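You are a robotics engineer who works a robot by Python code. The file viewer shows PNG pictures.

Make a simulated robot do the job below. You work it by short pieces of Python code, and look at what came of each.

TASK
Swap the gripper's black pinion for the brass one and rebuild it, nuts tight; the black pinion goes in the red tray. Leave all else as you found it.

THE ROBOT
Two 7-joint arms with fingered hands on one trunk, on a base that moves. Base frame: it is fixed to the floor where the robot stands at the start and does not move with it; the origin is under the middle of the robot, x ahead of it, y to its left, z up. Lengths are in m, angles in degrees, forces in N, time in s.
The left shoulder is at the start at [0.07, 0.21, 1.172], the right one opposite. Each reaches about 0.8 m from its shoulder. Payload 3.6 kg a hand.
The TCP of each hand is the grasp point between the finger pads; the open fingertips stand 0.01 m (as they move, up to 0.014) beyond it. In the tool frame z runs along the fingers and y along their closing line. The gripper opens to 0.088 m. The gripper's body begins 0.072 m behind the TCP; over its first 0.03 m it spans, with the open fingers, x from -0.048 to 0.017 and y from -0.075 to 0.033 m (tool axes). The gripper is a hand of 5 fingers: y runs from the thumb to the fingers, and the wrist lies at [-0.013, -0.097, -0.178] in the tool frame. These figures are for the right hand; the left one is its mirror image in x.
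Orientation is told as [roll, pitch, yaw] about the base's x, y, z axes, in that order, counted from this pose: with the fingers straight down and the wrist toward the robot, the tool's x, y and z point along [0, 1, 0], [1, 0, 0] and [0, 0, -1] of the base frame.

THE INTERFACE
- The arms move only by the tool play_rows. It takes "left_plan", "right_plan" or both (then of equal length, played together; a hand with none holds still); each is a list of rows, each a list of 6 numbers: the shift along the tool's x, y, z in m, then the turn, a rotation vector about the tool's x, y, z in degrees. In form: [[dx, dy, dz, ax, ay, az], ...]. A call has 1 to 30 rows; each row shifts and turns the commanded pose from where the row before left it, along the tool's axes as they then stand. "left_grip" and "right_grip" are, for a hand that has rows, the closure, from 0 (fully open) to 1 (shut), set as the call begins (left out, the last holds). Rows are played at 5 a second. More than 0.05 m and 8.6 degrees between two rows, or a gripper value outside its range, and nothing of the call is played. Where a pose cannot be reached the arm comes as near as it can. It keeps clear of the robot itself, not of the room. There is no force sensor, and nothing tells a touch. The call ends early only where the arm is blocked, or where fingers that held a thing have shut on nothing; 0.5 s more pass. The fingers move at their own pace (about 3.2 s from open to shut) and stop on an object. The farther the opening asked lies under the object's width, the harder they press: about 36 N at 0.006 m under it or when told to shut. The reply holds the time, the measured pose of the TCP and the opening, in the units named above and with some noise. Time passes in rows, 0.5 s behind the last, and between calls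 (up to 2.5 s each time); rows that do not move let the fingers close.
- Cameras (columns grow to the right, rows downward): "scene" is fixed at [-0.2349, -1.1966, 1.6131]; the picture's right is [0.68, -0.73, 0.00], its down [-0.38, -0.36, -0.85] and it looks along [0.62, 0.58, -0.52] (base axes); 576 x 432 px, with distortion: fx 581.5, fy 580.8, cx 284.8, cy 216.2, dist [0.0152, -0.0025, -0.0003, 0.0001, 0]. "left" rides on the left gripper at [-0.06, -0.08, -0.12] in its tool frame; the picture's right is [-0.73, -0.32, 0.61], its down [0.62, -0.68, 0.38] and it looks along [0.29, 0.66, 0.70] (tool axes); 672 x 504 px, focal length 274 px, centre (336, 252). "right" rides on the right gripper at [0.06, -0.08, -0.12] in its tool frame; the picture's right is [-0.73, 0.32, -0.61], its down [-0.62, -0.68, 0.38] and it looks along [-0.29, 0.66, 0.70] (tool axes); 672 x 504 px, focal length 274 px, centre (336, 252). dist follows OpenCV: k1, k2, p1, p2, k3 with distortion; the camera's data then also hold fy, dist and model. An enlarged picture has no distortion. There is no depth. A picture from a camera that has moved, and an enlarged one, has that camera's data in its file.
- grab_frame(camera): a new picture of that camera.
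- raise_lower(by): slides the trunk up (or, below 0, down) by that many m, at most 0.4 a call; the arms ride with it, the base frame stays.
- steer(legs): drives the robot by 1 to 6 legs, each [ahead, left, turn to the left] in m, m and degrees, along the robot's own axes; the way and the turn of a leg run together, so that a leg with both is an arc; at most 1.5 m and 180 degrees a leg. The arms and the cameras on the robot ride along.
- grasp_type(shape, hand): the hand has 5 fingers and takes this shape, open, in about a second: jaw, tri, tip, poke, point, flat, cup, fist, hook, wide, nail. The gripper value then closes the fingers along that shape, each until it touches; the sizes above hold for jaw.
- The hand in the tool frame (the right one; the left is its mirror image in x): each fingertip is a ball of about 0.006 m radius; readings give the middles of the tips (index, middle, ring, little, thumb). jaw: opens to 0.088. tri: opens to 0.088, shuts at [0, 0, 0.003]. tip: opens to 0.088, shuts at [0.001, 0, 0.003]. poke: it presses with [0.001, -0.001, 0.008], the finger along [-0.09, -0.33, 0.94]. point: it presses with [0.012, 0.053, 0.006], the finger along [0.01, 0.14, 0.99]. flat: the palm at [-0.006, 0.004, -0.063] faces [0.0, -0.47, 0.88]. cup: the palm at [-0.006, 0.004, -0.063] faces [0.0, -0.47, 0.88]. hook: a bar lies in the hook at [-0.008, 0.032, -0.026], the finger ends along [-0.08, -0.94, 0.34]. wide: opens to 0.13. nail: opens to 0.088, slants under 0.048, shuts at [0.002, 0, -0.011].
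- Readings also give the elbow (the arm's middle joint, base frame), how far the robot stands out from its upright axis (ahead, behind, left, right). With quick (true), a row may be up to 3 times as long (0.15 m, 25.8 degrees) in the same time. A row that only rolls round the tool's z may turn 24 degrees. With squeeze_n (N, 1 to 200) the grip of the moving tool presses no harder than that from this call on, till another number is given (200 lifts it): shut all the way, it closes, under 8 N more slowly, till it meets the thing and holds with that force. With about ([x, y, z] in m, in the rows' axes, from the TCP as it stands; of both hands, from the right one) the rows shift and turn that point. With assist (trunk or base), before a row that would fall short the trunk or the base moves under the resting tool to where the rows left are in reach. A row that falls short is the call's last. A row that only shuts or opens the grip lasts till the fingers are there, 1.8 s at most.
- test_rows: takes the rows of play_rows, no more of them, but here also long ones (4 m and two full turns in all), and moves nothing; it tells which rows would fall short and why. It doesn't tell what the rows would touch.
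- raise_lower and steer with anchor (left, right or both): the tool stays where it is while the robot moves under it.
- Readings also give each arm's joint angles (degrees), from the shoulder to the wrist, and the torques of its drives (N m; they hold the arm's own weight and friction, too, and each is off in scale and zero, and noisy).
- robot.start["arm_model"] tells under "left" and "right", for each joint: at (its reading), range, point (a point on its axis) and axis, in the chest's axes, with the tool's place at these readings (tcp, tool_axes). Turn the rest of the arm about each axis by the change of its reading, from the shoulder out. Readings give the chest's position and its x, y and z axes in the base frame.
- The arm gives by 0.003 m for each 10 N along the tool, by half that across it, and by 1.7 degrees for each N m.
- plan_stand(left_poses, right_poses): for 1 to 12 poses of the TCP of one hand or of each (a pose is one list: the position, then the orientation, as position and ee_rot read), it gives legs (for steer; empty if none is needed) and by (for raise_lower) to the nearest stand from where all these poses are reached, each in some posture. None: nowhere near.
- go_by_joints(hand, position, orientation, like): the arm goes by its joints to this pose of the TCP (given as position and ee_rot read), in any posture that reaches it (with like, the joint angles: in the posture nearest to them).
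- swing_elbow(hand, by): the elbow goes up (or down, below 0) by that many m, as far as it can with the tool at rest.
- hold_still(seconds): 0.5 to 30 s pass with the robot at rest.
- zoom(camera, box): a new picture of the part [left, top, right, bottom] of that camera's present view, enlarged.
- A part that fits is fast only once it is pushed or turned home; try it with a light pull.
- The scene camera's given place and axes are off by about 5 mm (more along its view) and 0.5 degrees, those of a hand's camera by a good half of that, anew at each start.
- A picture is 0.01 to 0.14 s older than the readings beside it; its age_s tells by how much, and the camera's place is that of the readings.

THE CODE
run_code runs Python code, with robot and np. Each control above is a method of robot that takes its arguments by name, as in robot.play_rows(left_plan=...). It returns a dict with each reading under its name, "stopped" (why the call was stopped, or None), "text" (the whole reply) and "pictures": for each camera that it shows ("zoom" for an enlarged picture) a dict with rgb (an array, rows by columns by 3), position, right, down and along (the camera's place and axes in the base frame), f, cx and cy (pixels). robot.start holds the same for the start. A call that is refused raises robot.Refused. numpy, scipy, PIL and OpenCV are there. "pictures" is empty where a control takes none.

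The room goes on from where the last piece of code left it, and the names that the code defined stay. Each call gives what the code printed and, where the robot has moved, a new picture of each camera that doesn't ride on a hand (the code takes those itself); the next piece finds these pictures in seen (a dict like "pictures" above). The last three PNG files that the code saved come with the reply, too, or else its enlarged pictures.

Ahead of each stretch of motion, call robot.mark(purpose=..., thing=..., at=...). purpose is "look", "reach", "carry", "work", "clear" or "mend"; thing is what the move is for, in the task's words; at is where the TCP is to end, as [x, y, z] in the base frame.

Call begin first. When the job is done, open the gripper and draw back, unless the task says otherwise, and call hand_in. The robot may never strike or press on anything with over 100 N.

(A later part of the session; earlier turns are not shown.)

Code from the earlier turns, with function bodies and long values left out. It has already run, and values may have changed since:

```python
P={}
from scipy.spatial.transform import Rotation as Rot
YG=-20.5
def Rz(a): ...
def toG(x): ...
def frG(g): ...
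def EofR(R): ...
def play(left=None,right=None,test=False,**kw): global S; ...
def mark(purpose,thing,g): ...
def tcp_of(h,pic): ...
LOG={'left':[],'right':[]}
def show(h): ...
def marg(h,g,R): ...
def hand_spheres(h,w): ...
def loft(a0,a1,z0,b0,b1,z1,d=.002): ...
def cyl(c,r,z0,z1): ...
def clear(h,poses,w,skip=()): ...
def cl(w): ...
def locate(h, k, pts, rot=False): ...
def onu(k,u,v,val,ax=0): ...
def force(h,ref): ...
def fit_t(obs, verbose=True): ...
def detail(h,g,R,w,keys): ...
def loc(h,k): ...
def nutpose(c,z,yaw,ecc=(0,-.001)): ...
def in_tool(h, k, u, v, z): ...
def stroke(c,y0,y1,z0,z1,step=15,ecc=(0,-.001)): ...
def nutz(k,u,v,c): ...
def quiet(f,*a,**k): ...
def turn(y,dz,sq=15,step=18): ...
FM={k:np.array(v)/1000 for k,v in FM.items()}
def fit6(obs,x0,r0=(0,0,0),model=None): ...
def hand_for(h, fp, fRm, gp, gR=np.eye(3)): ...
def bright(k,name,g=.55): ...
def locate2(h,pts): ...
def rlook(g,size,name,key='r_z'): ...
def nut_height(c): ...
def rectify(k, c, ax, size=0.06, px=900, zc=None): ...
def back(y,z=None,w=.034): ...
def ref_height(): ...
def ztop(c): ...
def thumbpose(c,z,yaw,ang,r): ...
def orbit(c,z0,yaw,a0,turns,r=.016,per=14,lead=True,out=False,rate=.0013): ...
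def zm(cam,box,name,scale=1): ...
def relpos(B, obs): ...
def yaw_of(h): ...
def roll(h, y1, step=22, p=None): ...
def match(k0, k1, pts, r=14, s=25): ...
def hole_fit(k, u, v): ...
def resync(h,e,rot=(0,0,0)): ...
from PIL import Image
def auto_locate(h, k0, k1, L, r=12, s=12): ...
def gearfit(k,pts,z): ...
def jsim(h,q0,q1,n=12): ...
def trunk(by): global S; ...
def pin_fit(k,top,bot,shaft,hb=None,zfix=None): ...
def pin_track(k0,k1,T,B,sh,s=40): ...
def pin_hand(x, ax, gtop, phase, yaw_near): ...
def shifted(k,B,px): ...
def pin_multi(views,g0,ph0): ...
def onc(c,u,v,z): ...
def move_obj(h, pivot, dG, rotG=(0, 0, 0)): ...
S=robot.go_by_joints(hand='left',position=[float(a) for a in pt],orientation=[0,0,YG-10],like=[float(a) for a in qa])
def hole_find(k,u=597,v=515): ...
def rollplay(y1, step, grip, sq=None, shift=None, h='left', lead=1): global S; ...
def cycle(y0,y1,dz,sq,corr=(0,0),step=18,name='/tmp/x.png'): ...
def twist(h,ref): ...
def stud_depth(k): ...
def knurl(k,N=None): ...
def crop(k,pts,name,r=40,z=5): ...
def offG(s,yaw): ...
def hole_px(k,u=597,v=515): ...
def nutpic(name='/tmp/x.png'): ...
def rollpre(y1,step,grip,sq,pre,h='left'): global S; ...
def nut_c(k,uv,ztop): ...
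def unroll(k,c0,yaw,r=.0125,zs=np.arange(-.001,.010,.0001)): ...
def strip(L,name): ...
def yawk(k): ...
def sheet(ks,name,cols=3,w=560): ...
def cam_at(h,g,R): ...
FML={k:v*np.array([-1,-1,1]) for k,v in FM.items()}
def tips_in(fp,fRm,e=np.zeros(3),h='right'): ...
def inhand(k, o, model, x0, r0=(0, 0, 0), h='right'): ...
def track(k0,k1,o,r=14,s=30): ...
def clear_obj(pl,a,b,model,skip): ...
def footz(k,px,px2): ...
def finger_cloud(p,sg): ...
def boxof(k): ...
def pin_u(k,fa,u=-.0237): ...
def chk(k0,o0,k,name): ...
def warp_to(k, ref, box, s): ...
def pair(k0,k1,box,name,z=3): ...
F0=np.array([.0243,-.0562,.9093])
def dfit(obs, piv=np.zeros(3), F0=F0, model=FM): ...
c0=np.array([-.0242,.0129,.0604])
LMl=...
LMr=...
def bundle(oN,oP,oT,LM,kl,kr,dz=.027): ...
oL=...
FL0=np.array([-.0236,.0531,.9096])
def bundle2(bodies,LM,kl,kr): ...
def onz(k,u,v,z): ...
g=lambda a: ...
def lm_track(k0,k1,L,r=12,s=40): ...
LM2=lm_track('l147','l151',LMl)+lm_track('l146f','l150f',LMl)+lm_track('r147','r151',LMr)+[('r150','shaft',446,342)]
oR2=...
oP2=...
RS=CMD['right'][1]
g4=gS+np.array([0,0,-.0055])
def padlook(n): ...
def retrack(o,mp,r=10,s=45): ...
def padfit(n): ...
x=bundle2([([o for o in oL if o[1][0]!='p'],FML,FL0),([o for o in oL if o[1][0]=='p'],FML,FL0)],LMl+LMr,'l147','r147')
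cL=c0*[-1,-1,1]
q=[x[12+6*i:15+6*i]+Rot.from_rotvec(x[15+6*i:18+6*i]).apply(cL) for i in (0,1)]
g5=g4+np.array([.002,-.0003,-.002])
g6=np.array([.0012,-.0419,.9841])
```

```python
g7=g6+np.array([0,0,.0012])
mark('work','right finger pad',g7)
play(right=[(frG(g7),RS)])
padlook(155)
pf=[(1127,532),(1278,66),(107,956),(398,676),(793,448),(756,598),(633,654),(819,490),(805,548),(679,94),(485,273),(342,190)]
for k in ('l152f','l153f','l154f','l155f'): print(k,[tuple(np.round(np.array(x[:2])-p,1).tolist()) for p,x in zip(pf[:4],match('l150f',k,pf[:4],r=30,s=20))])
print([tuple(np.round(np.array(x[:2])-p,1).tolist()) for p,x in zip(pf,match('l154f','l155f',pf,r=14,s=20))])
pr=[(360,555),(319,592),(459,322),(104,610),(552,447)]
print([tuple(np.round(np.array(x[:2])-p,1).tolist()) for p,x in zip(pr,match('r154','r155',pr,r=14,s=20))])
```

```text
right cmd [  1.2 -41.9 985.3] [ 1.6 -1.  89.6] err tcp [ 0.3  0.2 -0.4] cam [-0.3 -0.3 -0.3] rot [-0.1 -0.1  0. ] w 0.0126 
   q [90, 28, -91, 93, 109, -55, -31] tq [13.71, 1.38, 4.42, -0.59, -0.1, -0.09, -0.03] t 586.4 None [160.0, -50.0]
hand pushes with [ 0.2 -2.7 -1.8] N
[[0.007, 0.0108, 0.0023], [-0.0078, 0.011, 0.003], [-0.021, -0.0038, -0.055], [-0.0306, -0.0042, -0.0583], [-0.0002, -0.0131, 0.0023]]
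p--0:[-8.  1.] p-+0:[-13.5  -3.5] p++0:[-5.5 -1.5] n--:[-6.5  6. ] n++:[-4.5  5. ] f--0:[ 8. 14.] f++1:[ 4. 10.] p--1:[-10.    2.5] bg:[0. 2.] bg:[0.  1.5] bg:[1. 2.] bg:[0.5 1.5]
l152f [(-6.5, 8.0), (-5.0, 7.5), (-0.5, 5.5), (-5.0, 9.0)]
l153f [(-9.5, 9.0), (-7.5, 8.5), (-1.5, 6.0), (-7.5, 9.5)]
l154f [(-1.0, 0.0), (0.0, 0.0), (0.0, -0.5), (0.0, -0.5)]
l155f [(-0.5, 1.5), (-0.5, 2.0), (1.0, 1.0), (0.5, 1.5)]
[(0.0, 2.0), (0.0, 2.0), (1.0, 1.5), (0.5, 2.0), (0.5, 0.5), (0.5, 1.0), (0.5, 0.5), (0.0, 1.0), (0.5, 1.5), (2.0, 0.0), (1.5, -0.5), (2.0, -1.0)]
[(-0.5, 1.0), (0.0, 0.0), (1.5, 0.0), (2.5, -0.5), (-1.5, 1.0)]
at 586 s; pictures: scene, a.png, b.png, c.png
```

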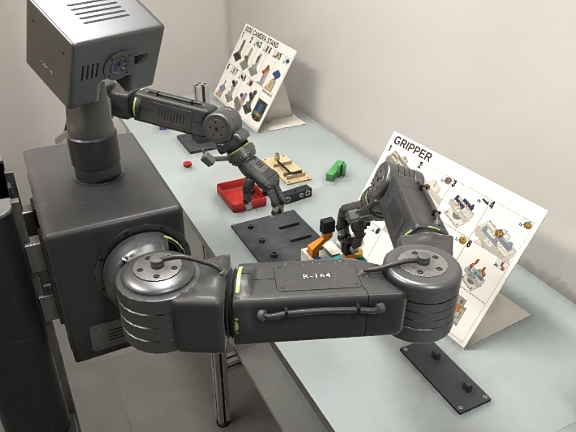

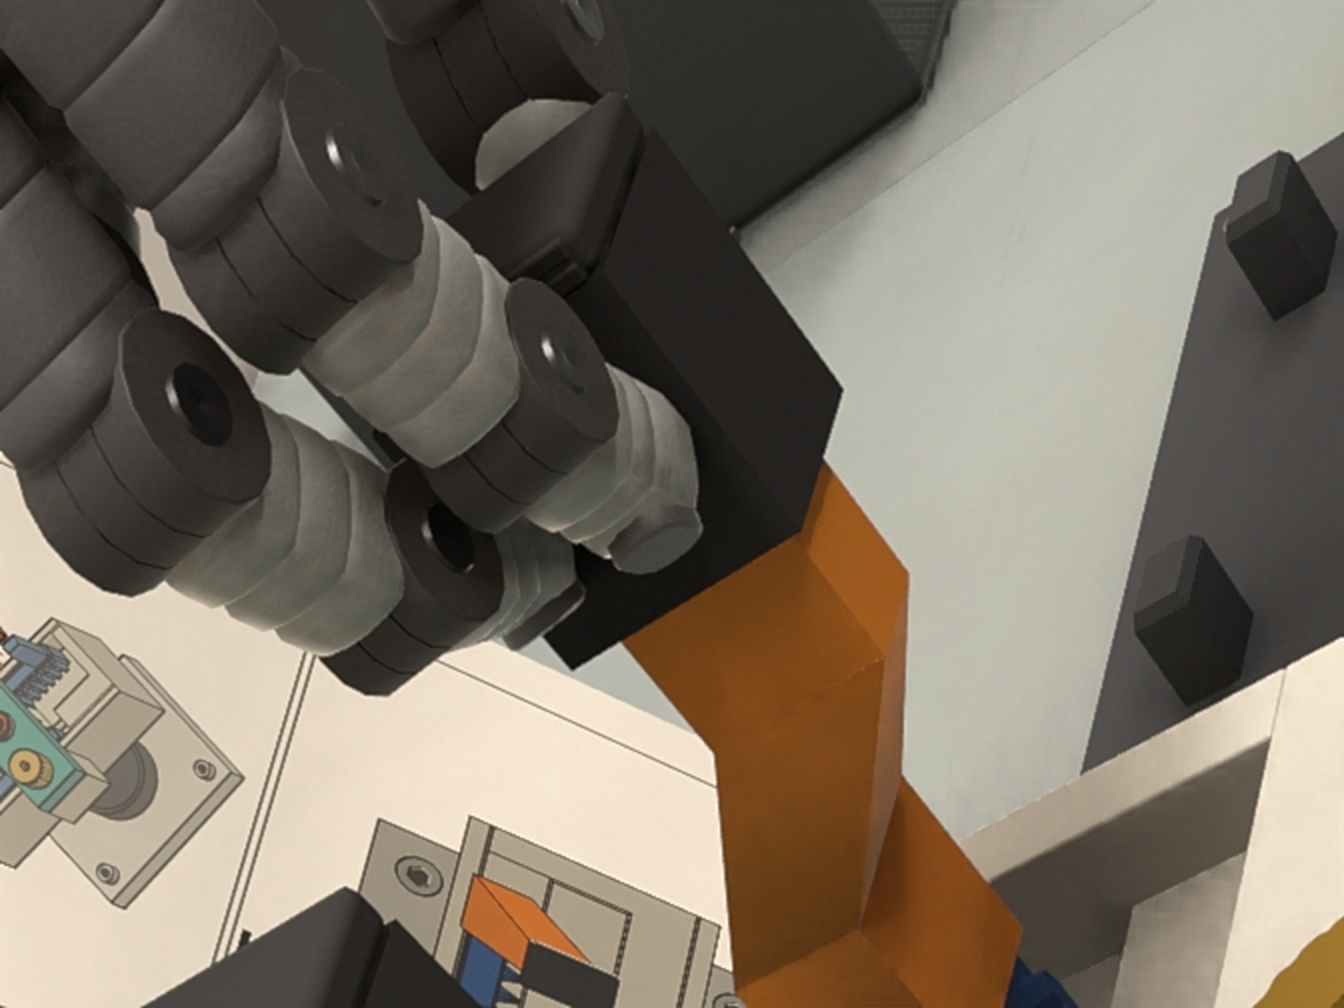

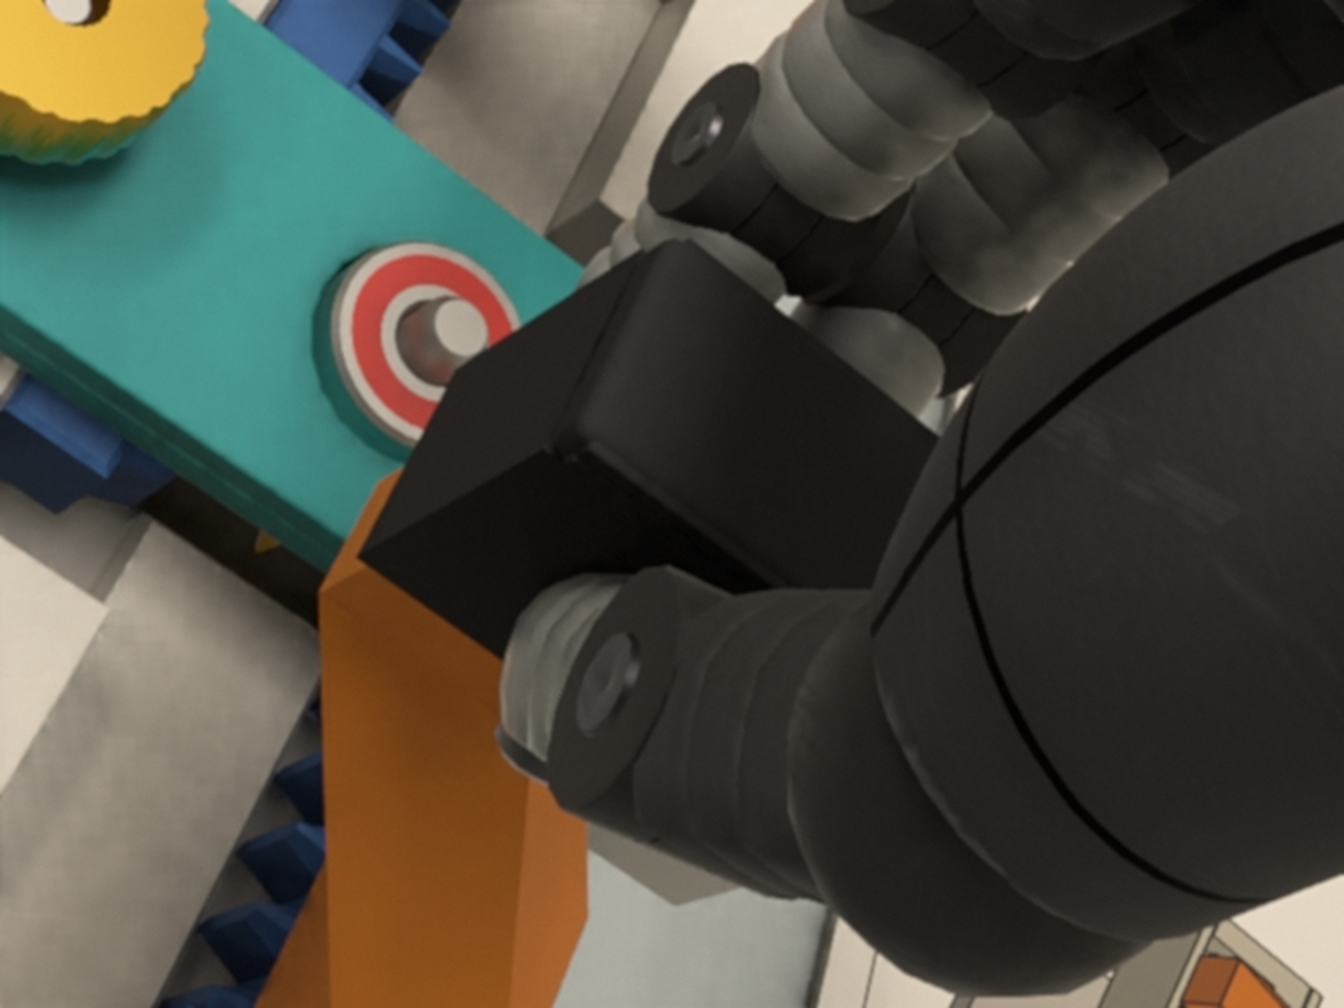

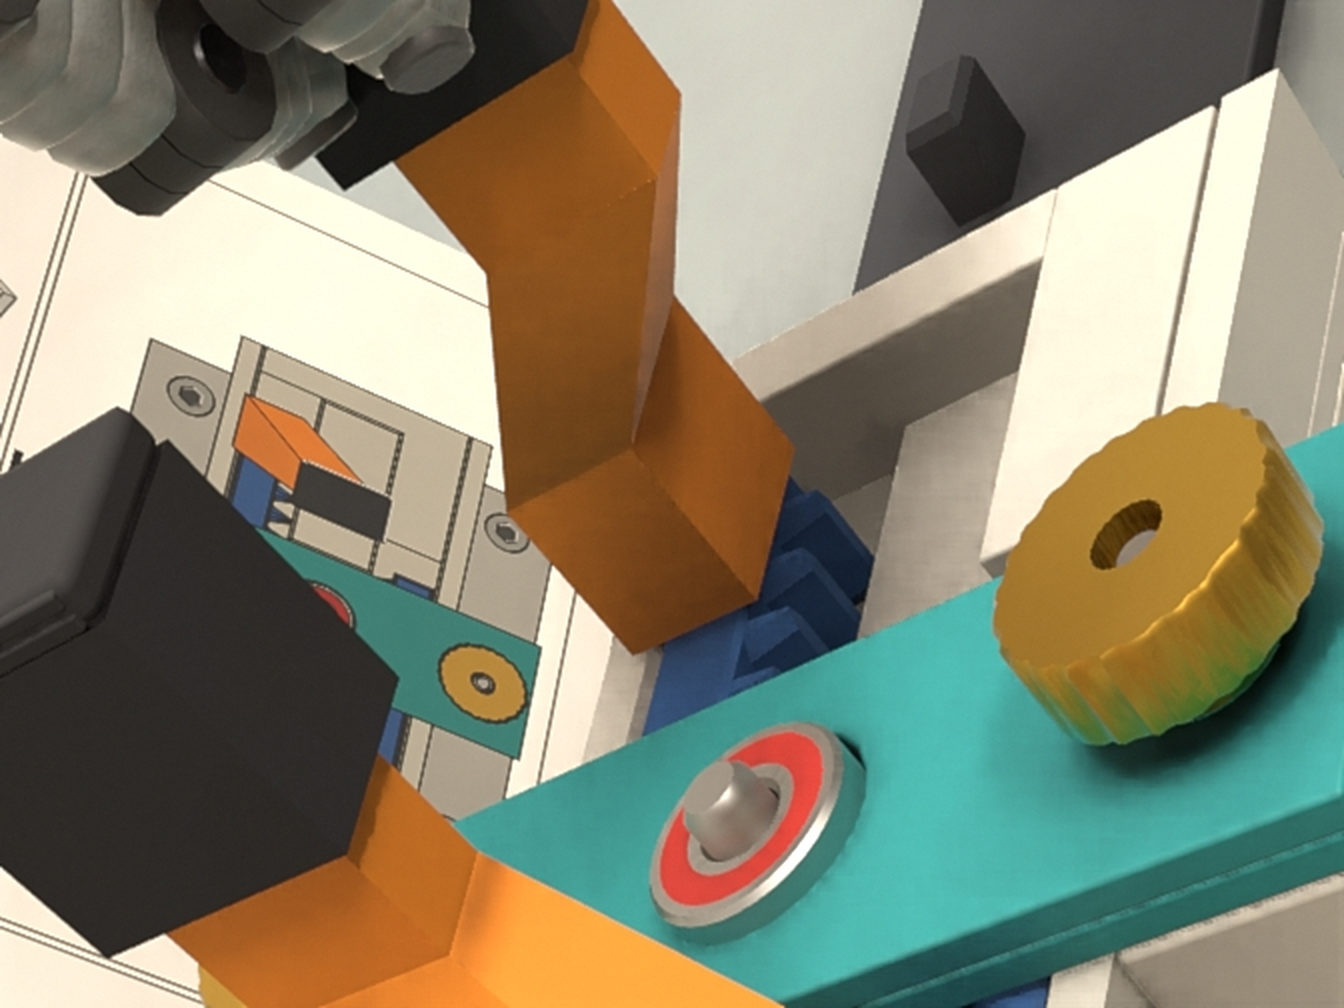

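```python
g8=g7+np.array([0,.0006,.001])
mark('work','right finger pad',g8)
play(right=[(frG(g8),RS)])
padlook(156)
def cmpf(a,b):
    print([tuple(np.round(np.array(x[:2])-p,1).tolist()) for p,x in zip(pf,match('l%df'%a,'l%df'%b,pf,r=14,s=20))])
    print([tuple(np.round(np.array(x[:2])-p,1).tolist()) for p,x in zip(pr,match('r%d'%a,'r%d'%b,pr,r=14,s=20))])
cmpf(154,156)
```

```text
right cmd [  1.2 -41.3 986.3] [ 1.6 -1.  89.6] err tcp [ 0.4 -0.8 -0.2] cam [-0.3 -0.6 -1.5] rot [-0.1  0.1 -0. ] w 0.0122 
   q [90, 28, -91, 93, 109, -55, -31] tq [14.88, -0.21, 5.38, -0.31, 0.13, 0.29, -0.01] t 586.9 None [160.0, -50.0]
hand pushes with [ 0.1 -0.9 -0. ] N
[[0.007, 0.0108, 0.0023], [-0.0078, 0.011, 0.003], [-0.021, -0.0038, -0.055], [-0.0306, -0.0042, -0.0583], [-0.0007, -0.0134, 0.0017]]
p--0:[-9.  -0.5] p-+0:[-14.   -4.5] p++0:[-6. -2.] n--:[-7.5  4.5] n++:[-5.  4.] f--0:[ 8.  12.5] f++1:[ 4.5 10. ] p--1:[-12.   -0.5] bg:[-0.5  1. ] bg:[0. 1.] bg:[0. 1.] bg:[0. 1.]
[(1.5, 1.0), (0.5, 1.0), (1.0, 1.0), (1.0, 1.0), (1.0, -1.0), (0.5, 0.0), (1.0, 0.0), (0.5, -0.5), (1.0, 0.0), (1.5, -1.0), (1.5, -0.5), (1.0, -1.5)]
[(-2.5, 3.5), (-2.0, 2.5), (1.5, 4.0), (0.5, 1.0), (-4.5, 4.0)]
at 587 s; pictures: scene, a.png, b.png, c.png
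```

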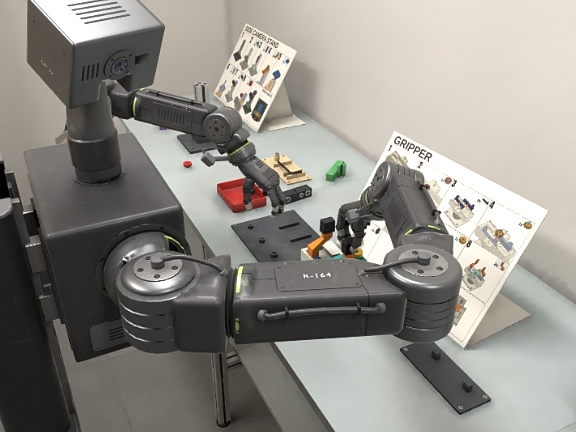

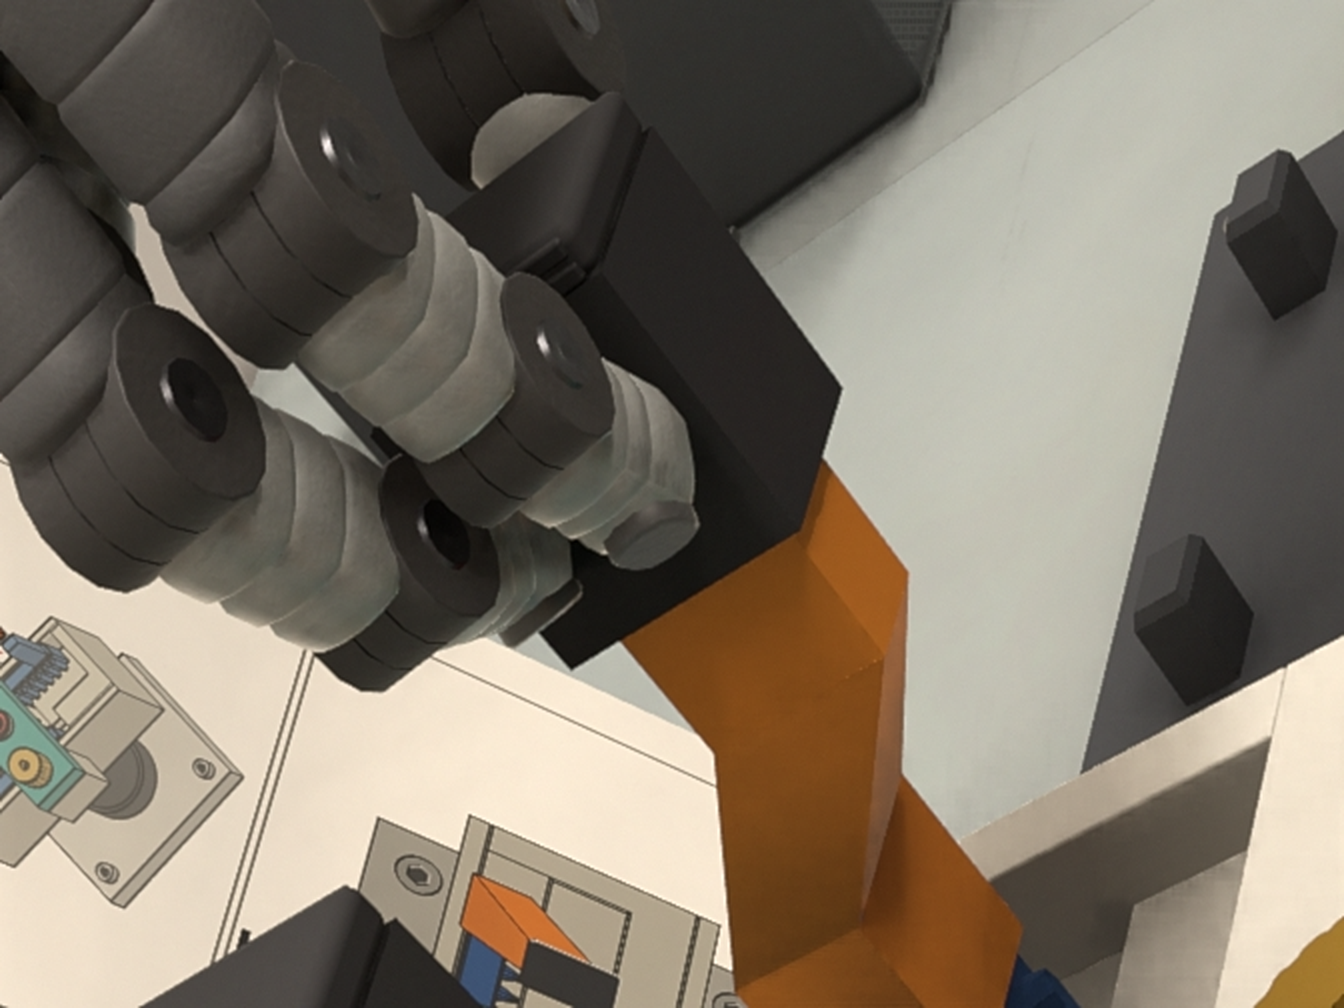

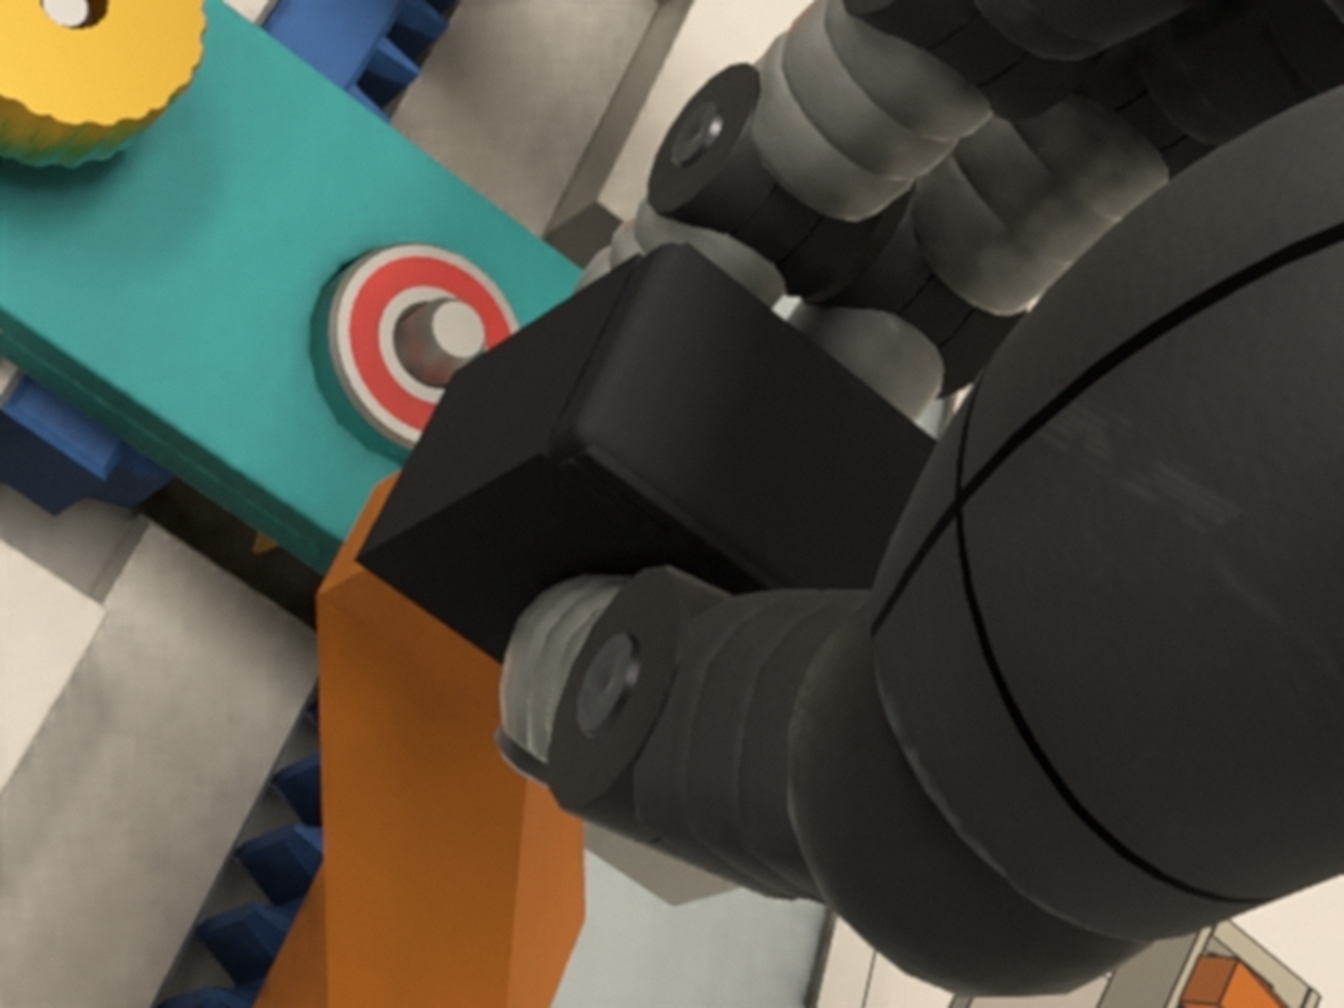

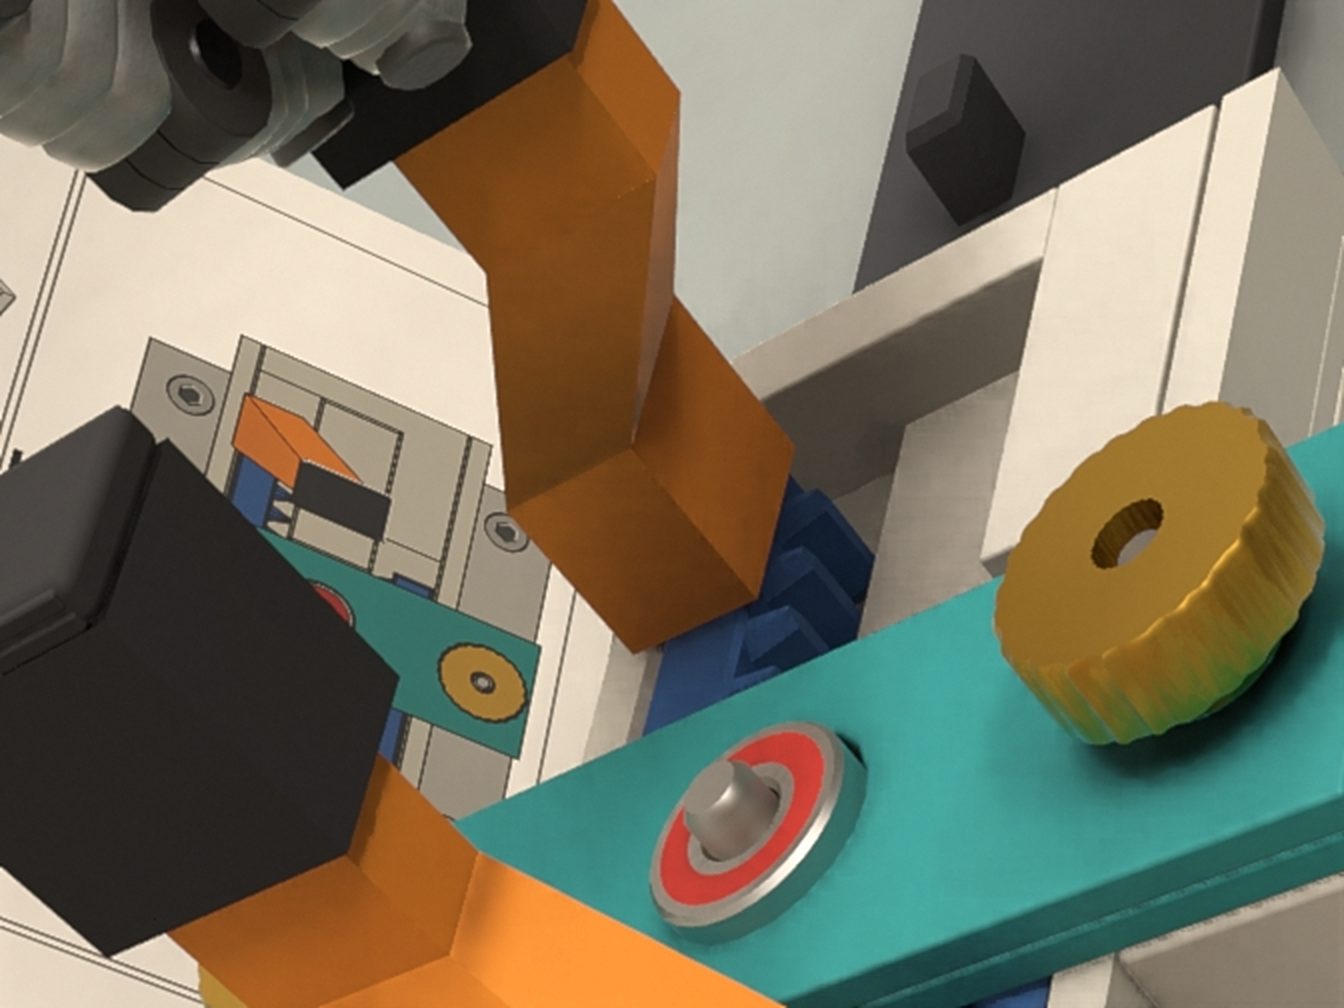

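```python
g9=g8+np.array([0,.0004,.0015])
mark('work','right finger pad',g9)
play(right=[(frG(g9),RS)])
padlook(157); cmpf(154,157)
```

```text
right cmd [  1.2 -40.9 987.8] [ 1.6 -1.  89.6] err tcp [ 1.3  0.7 -0.2] cam [ 0.8 -1.1  0.2] rot [-0.1  0.   0. ] w 0.0121 
   q [90, 28, -91, 93, 109, -55, -31] tq [14.62, -0.44, 5.93, -0.56, 0.29, 0.4, -0.04] t 587.7 None [160.0, -50.0]
hand pushes with [-0.  -0.4  0.8] N
[[0.007, 0.0108, 0.0023], [-0.0078, 0.011, 0.003], [-0.021, -0.0038, -0.055], [-0.0306, -0.0042, -0.0583], [-0.0007, -0.0134, 0.0017]]
p--0:[-29.  -12.5] p-+0:[-34. -14.] p++0:[-28.5 -15.5] n--:[-12.5   5. ] n++:[-9.   5.5] f--0:[ 9.  10.5] f++1:[ 4.5 10. ] p--1:[-31.  -14.5] bg:[0. 1.] bg:[0.  0.5] bg:[0.5 1. ] bg:[0. 1.]
[(1.5, 1.5), (1.0, 1.5), (1.5, 1.5), (1.5, 1.5), (2.5, -2.0), (2.0, -1.5), (2.5, -1.0), (2.5, -2.0), (2.5, -1.5), (-4.0, -1.0), (-2.5, 1.0), (-20.0, -15.0)]
[(-3.0, 7.0), (-15.5, 15.0), (-12.5, 14.5), (-14.5, 9.5), (-7.5, 2.5)]
at 588 s; pictures: scene, a.png, b.png, c.png
```

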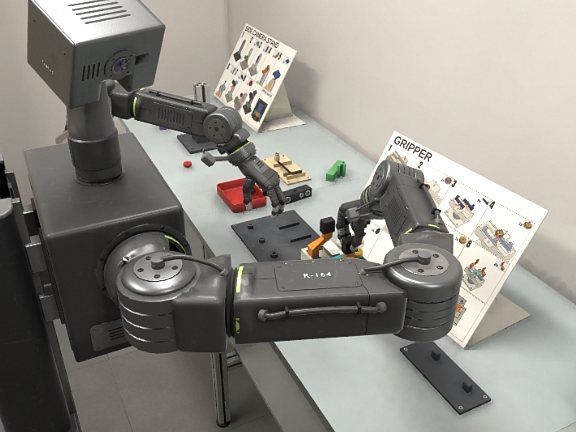

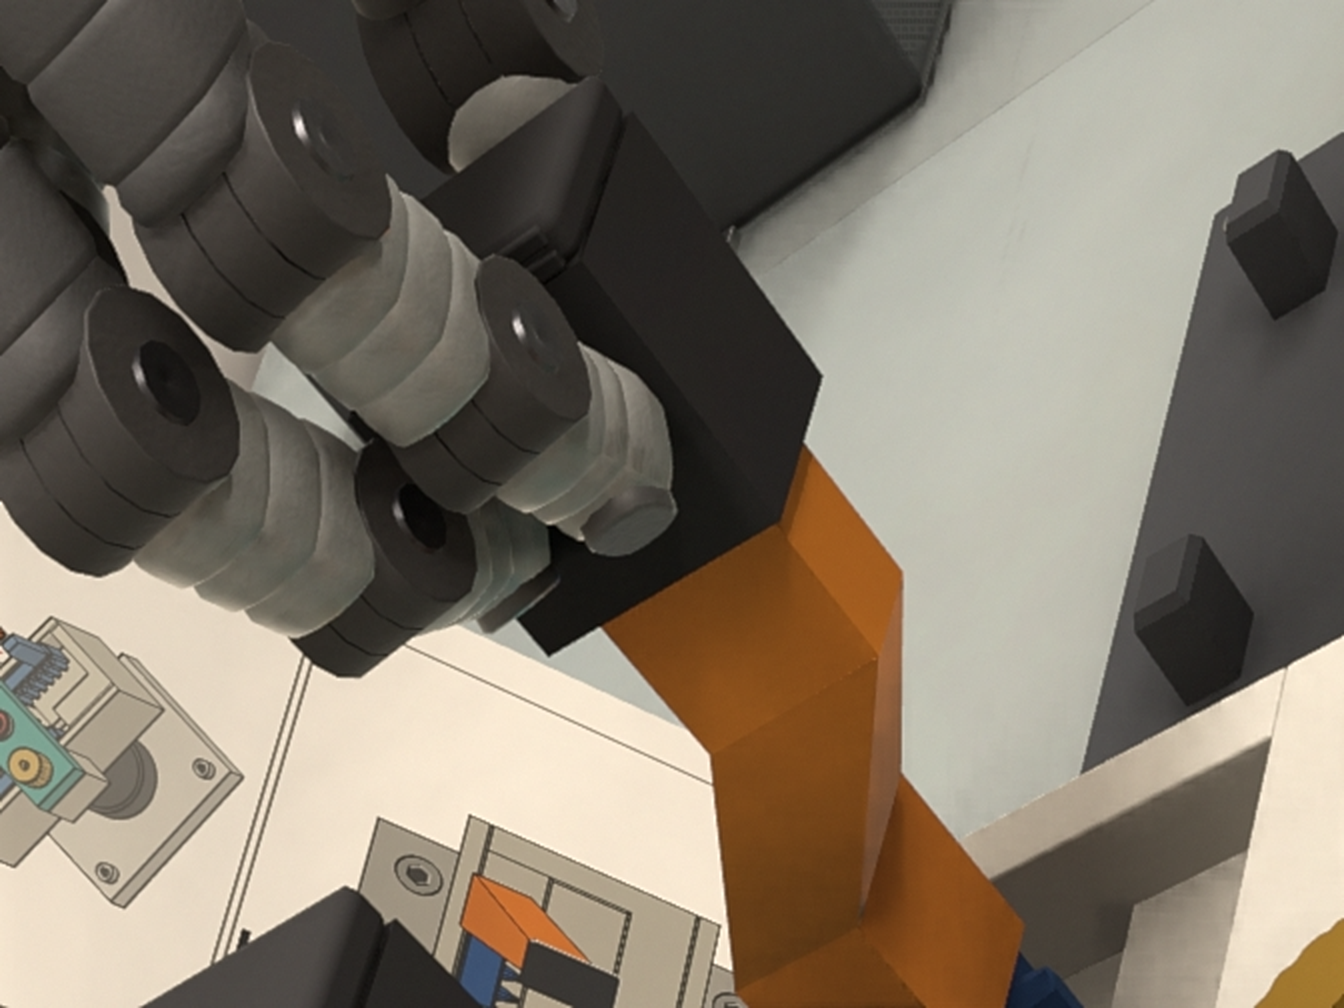

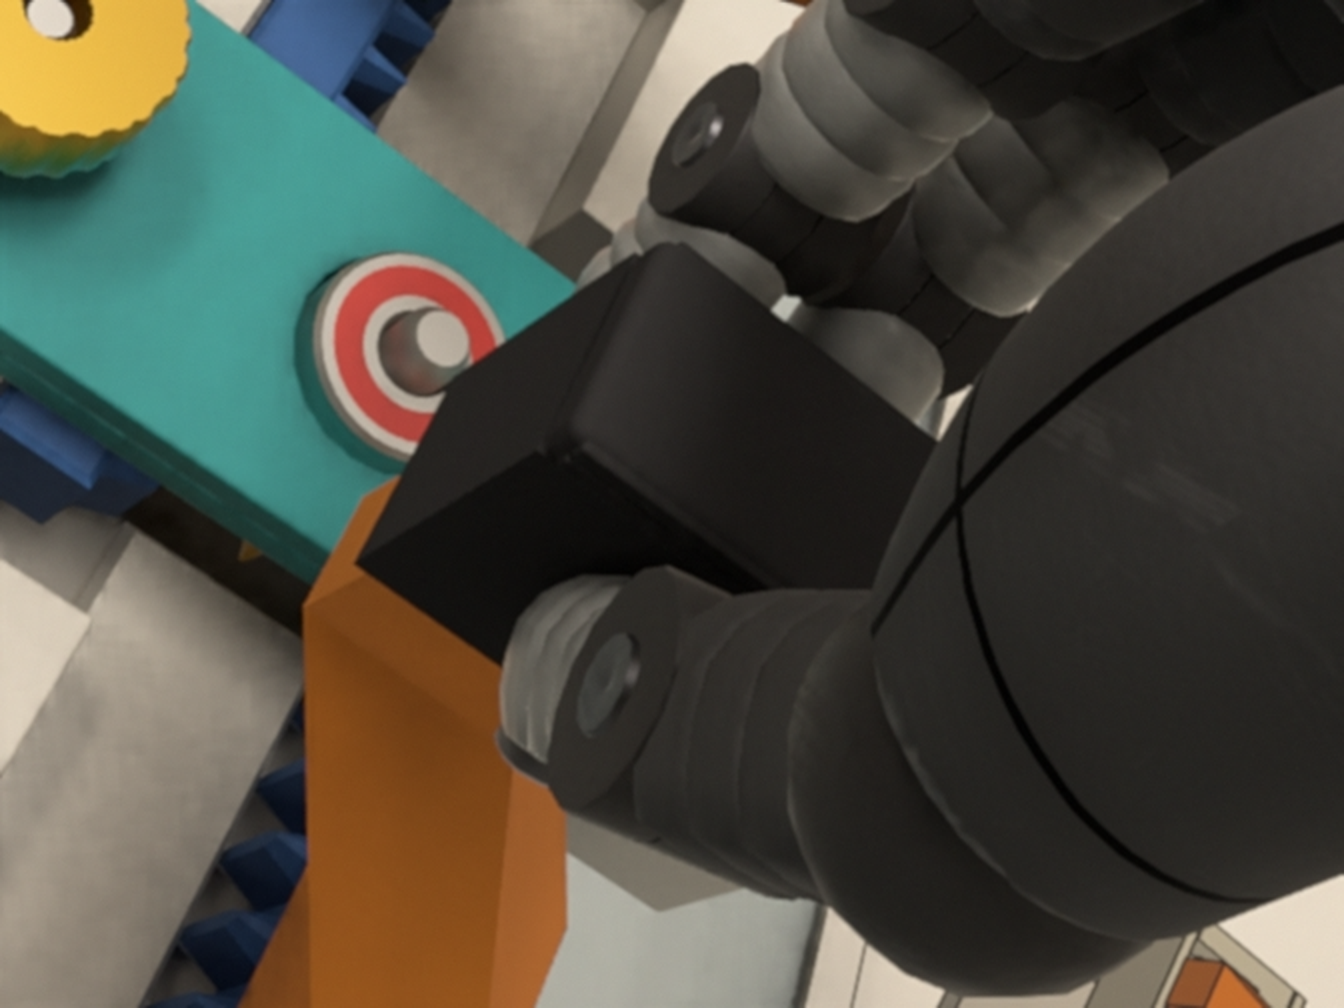

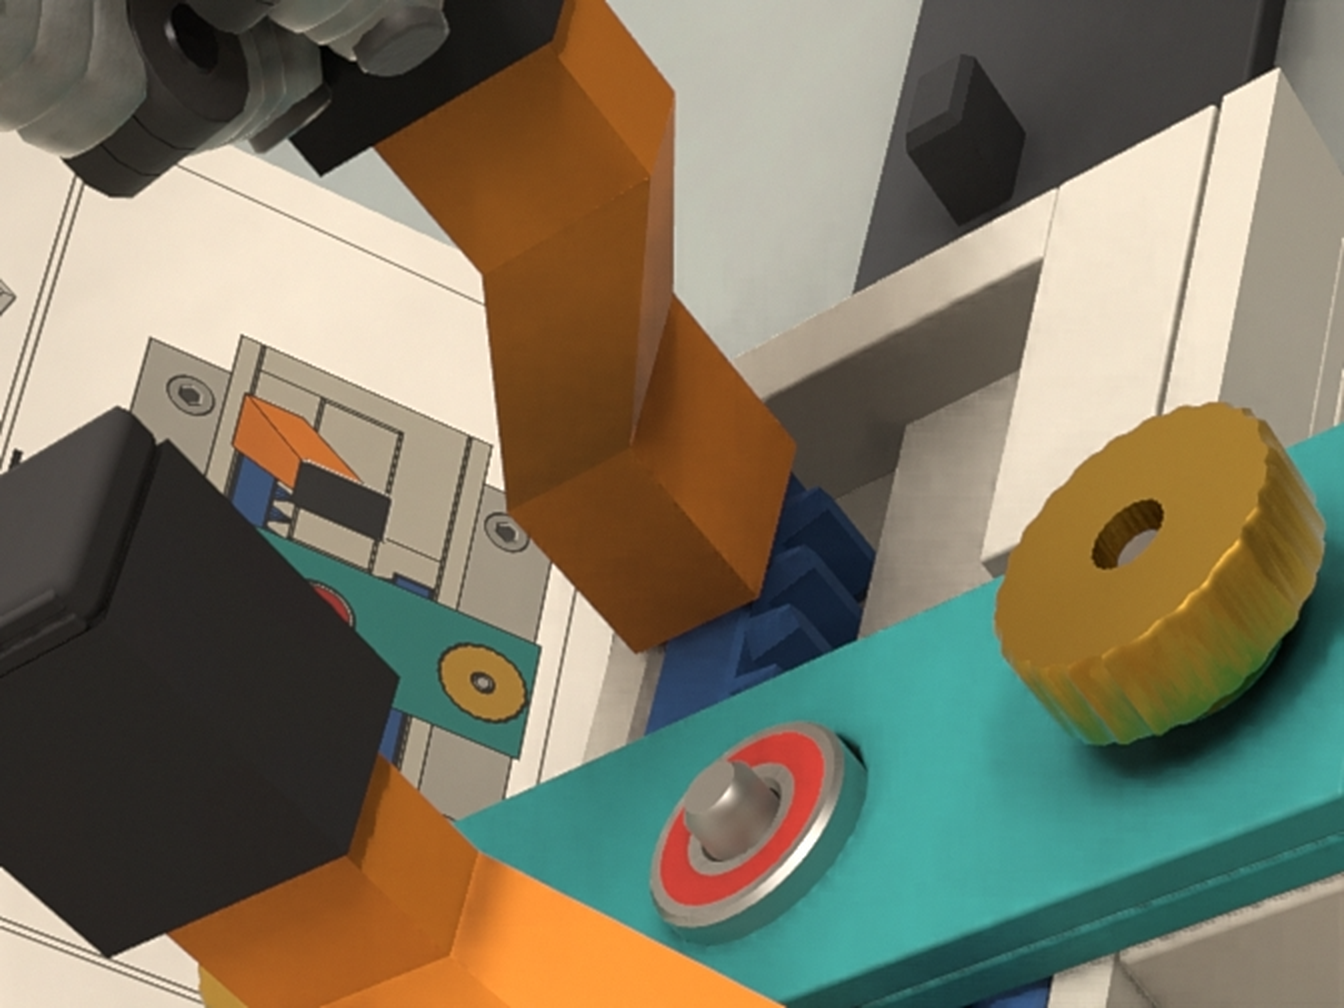

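```python
print(list(P.keys())[:70])
for i,(pc,Rc,e_,er_) in enumerate(LOG['right'][:26]): print(i,np.round(toG(pc)*1000,1),np.round(EofR(Rz(-YG)@Rc),0),np.round(e_,1))
n=len(LOG['right'])
for i,(pc,Rc,e_,er_) in list(enumerate(LOG['right']))[-48:]: print(i,np.round(toG(pc)*1000,1),np.round(EofR(Rz(-YG)@Rc),1),np.round(e_,1))
```

```text
['r0', 'r1', 'l0', 's0', 's1', 's2', 'sh_l', 'sh_r', 's_all', 's3', 's4', 'r_all', 'l_all', 'l_base', 's_base', 'l_a', 'r_a', 'l1', 'l2', 'r2', 'l3', 'r3', 'l4', 'l5', 'l6', 'r4', 'l7', 'l_now', 'r_now', 'r_z', 'l_z', 's_now', 's_z', 'r5', 'l8', 's5', 'r6', 'l9', 's6', 'r7', 'r8', 'r9a', 'r9', 'r10', 's10', 'r11', 's11', 'l11', 'r12', 'l12', 's12', 'r13', 's14', 'l14', 'r15', 'l15', 's15', 'r16', 'l16', 'r17', 'l17', 'l18', 'l19', 'r19', 's19', 'l20', 'l21', 'r21', 's21', 'l22']
0 [-41.8  54.8 940.5] [-45.   0.  90.] [ 1.6 -0.1 -1.2]
1 [-27.5  55.1 926.2] [-45.   0.  90.] [-0.1 -0.4 -1.7]
2 [-27.5  55.1 936.2] [-45.   0.  90.] [ 0.  -1.  -2.3]
3 [-25.5  55.  924.2] [-45.   0.  90.] [ 0.3  0.5 -0.8]
4 [-25.5  55.  934.2] [-45.   0.  90.] [-0.6 -0.4 -1.3]
5 [-25.5  55.  950.2] [-45.   0.  90.] [ 0.7 -1.2 -0.2]
6 [  78.7 -234.3  864.6] [-45.   0.  90.] [ 0.8 -0.6 -0.3]
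7 [  78.2 -234.3  848.6] [-45.   0.  90.] [0.6 0.2 0.7]
8 [  78.2 -234.3  838.4] [-45.   0.  90.] [0.7 0.3 1.9]
9 [ 25.6 -79.4 931.8] [45.  0.  0.] [-0.5 -0.4 -1. ]
10 [ 25.6 -57.9 924.3] [45.  0.  0.] [-1.3 -0.7 -0. ]
11 [ 25.6 -57.9 936.3] [45.  0.  0.] [-1.3  0.5 -1.2]
12 [ 25.6 -57.9 952.3] [45.  0.  0.] [-0.5  0.6 -1. ]
13 [  20. -200.  965.] [45.  0.  0.] [ 0.4 -2.2 -0.5]
14 [  81.8 -319.4  867.9] [ 48.  11. -17.] [-0.3 -1.1 -1. ]
15 [  81.2 -320.1  853.9] [ 48.  10. -18.] [-0.  -1.1  1.8]
16 [  81.  -324.1  867.3] [46. -4.  4.] [-0.4  0.5  0.2]
17 [  82.2 -323.3  860.7] [46.  0. -1.] [-0.7 -0.5 -0.6]
18 [  81.9 -323.3  851.7] [46.  0. -1.] [-0.8  0.8  1.8]
19 [  81.9 -323.3  842.7] [46.  0. -1.] [-0.6  0.4 -0.3]
20 [  55. -210.  962.] [-45.  -0.  90.] [-0.5  1.1 -1.9]
21 [  1.   -1.5 935.2] [ 0.  0. 90.] [ 0.2  0.8 -0.5]
22 [  0.7  -0.7 916.5] [ 0.  0. 90.] [-1.5  0.5 -1.2]
23 [  0.5  -0.6 916.2] [ 0.  0. 90.] [-0.5  1.8 -1.6]
24 [  0.5  -0.6 924.2] [ 0.  0. 90.] [ 0.5  0.5 -1.7]
25 [  25. -180.  957.] [ 0.  0. 90.] [-0.1  0.4 -1.1]
29 [  2.    0.7 929.2] [ 0.   0.  89.4] [-1.1 -0.3 -2.1]
30 [  1.2   0.9 923.2] [ 0.   0.  89.7] [-1.2 -0.2 -1.4]
31 [  1.2   0.9 915.2] [ 0.   0.  89.7] [-1.9  0.9 -0.6]
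32 [  0.2   0.9 914. ] [ 0.1  0.2 89.7] [-0.7  0.6  0.1]
33 [  55. -210.  962.] [-45.   0.  90.] [0.5 1.5 0.9]
34 [  81.6 -343.9  850.2] [42.2 -4.2  0.4] [-1.1  0.2 -0.3]
35 [  81.6 -321.9  841.2] [42.2 -4.2  0.4] [-0.5 -1.4  1. ]
36 [  81.8 -323.3  841.5] [42.2 -4.2  0.4] [-0.8  0.3  0.7]
37 [  81.4 -323.7  854.4] [44.6 -2.   0.2] [-0.4  1.4  0.8]
38 [ 24.9 -60.  950.9] [45.2 -2.  -0. ] [ 0.7  1.4 -0.5]
39 [ 25.4 -59.2 935.2] [45.6 -1.3 -0.6] [-1.1  0.9  1. ]
40 [ 25.6 -58.8 924.3] [45.6 -1.3 -0.6] [-1.3  2.2  1.1]
41 [ 25.6 -58.8 919.3] [45.6 -1.3 -0.6] [-1.9  1.6  4.1]
42 [ 25.9 -58.8 915.3] [45.6 -1.3 -0.6] [-2.2  1.4  7.6]
43 [ 26.2 -58.8 927.5] [45.6 -1.3 -0.6] [-1.8  2.1 -2.2]
44 [ 26.2 -58.8 924.3] [45.6 -1.3 -0.6] [-0.7  0.8  2. ]
45 [  62.5 -235.1  858.1] [-41.3  -0.4  89.7] [-0.3  0.7  2.2]
46 [  78.5 -235.1  840.1] [-41.3  -0.4  89.7] [-1.   0.8  0.5]
47 [  78.4 -234.7  840.5] [-41.3  -0.4  89.7] [ 1.5 -0.1 -0.4]
48 [  78.2 -234.4  853.6] [-45.4  -0.3  89.4] [ 1.1  1.4 -1.1]
49 [-26.8  56.  950.7] [-45.6   0.6  90.4] [-0.9 -1.3 -0.7]
50 [-26.3  56.  934.4] [-44.8   0.9  90.3] [-0.9  0.4  1.1]
51 [-26.6  56.  923.7] [-44.8   0.9  90.3] [0.5 0.2 0.3]
52 [-26.6  56.  915.7] [-44.8   0.9  90.3] [ 0.8 -0.1  6.1]
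53 [-26.1  56.  926.5] [-44.8   0.9  90.3] [-0.2  1.1 -0.4]
54 [-26.1  56.  924. ] [-44.8   0.9  90.3] [-0.7 -0.2 -0.4]
55 [-25.6  54.3 926.2] [-44.8   0.9  90.3] [ 0.   1.7 -0.7]
56 [-25.   54.9 926.8] [-44.8   0.9  90.3] [-0.8  0.2 -1.5]
57 [-25.3  54.4 927.3] [-44.8   0.9  90.3] [-0.6  1.5 -0.2]
58 [-26.4  54.5 943.3] [-46.8   0.3  89.7] [ 1.6  1.2 -0.5]
59 [-25.9  55.1 948.3] [-47.2   0.8  89.7] [0.  2.  0.1]
60 [-26.5  54.7 928.2] [-47.2   0.8  89.7] [-0.1 -0.8  0.6]
61 [-26.3  53.1 921.2] [-47.2   0.8  89.7] [-0.5  1.7  3.9]
62 [-26.3  53.1 916.7] [-47.2   0.8  89.7] [-0.2  2.   6.5]
63 [-26.   53.1 927. ] [-47.2   0.8  89.7] [ 1.2  1.8 -1.5]
64 [-26.   53.1 928.3] [-47.2   0.8  89.7] [ 0.5  0.8 -2.9]
65 [-26.   53.4 925.8] [-47.2   0.8  89.7] [-0.9  1.2 -0.5]
66 [   0.2  -42.3 1007. ] [-0.  0. 90.] [-0.9  1.6  0.7]
67 [  0.2 -42.3 987. ] [ 0.  0. 90.] [-0.6 -0.9  0.4]
68 [  0.2 -40.3 990. ] [ 0.  0. 90.] [ 0.5 -0.1  0.3]
69 [   0.   -39.7 1014. ] [ 0.  0. 90.] [-0.3  0.4  0.8]
70 [  1.1 -41.3 987.5] [ 1.6 -1.  89.6] [ 0.1 -0.3  0.4]
71 [  1.  -41.9 980. ] [ 1.6 -1.  89.6] [-1.1  0.3  4.6]
72 [  3.  -42.2 978. ] [ 1.6 -1.  89.6] [-1.3  0.2  6.5]
73 [  1.2 -41.9 984.1] [ 1.6 -1.  89.6] [0.3 0.3 0.7]
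74 [  1.2 -41.9 985.3] [ 1.6 -1.  89.6] [ 0.  -0.  -0.3]
75 [  1.2 -41.3 986.3] [ 1.6 -1.  89.6] [ 0.  -0.7 -0.8]
76 [  1.2 -40.9 987.8] [ 1.6 -1.  89.6] [ 1.  -0.2  0. ]
at 588 s; pictures: none, as the robot has not moved
```

```python
sheet(['r5','l8','s5','r6','l9','s6','r7','r8','r9a'],'a.png',cols=3,w=600)
for k in ['r5','r6','r7','r8','r9a','r9','r10']:
    p1,R1=tcp_of('right',P[k]); print(k,np.round(toG(p1)*1000,1),np.round(EofR(Rz(-YG)@R1),1))
box=(460,260,840,840)
ims=[warp_to(k,'s5',box,1.15) for k in ('s5','s6','s10','s12')]
Image.fromarray(((np.hstack(ims)/255.)**.7*255).astype(np.uint8)).save('b.png')
```

```text
r5 [  1.1 -44.1 984.2] [-0.2  0.1 90. ]
r6 [  1.1 -44.  984.2] [-0.2  0.1 90. ]
r7 [-41.5  54.3 938.8] [-44.9   0.3  90.2]
r8 [-27.6  53.7 925. ] [-45.    0.3  90.1]
r9a [-24.9  55.6 923.8] [-44.9   0.2  90.1]
r9 [-24.   53.5 923.6] [-44.9   0.2  90.1]
r10 [-26.   54.  932.2] [-44.9   0.2  90.1]
at 588 s; pictures: a.png, b.png
```

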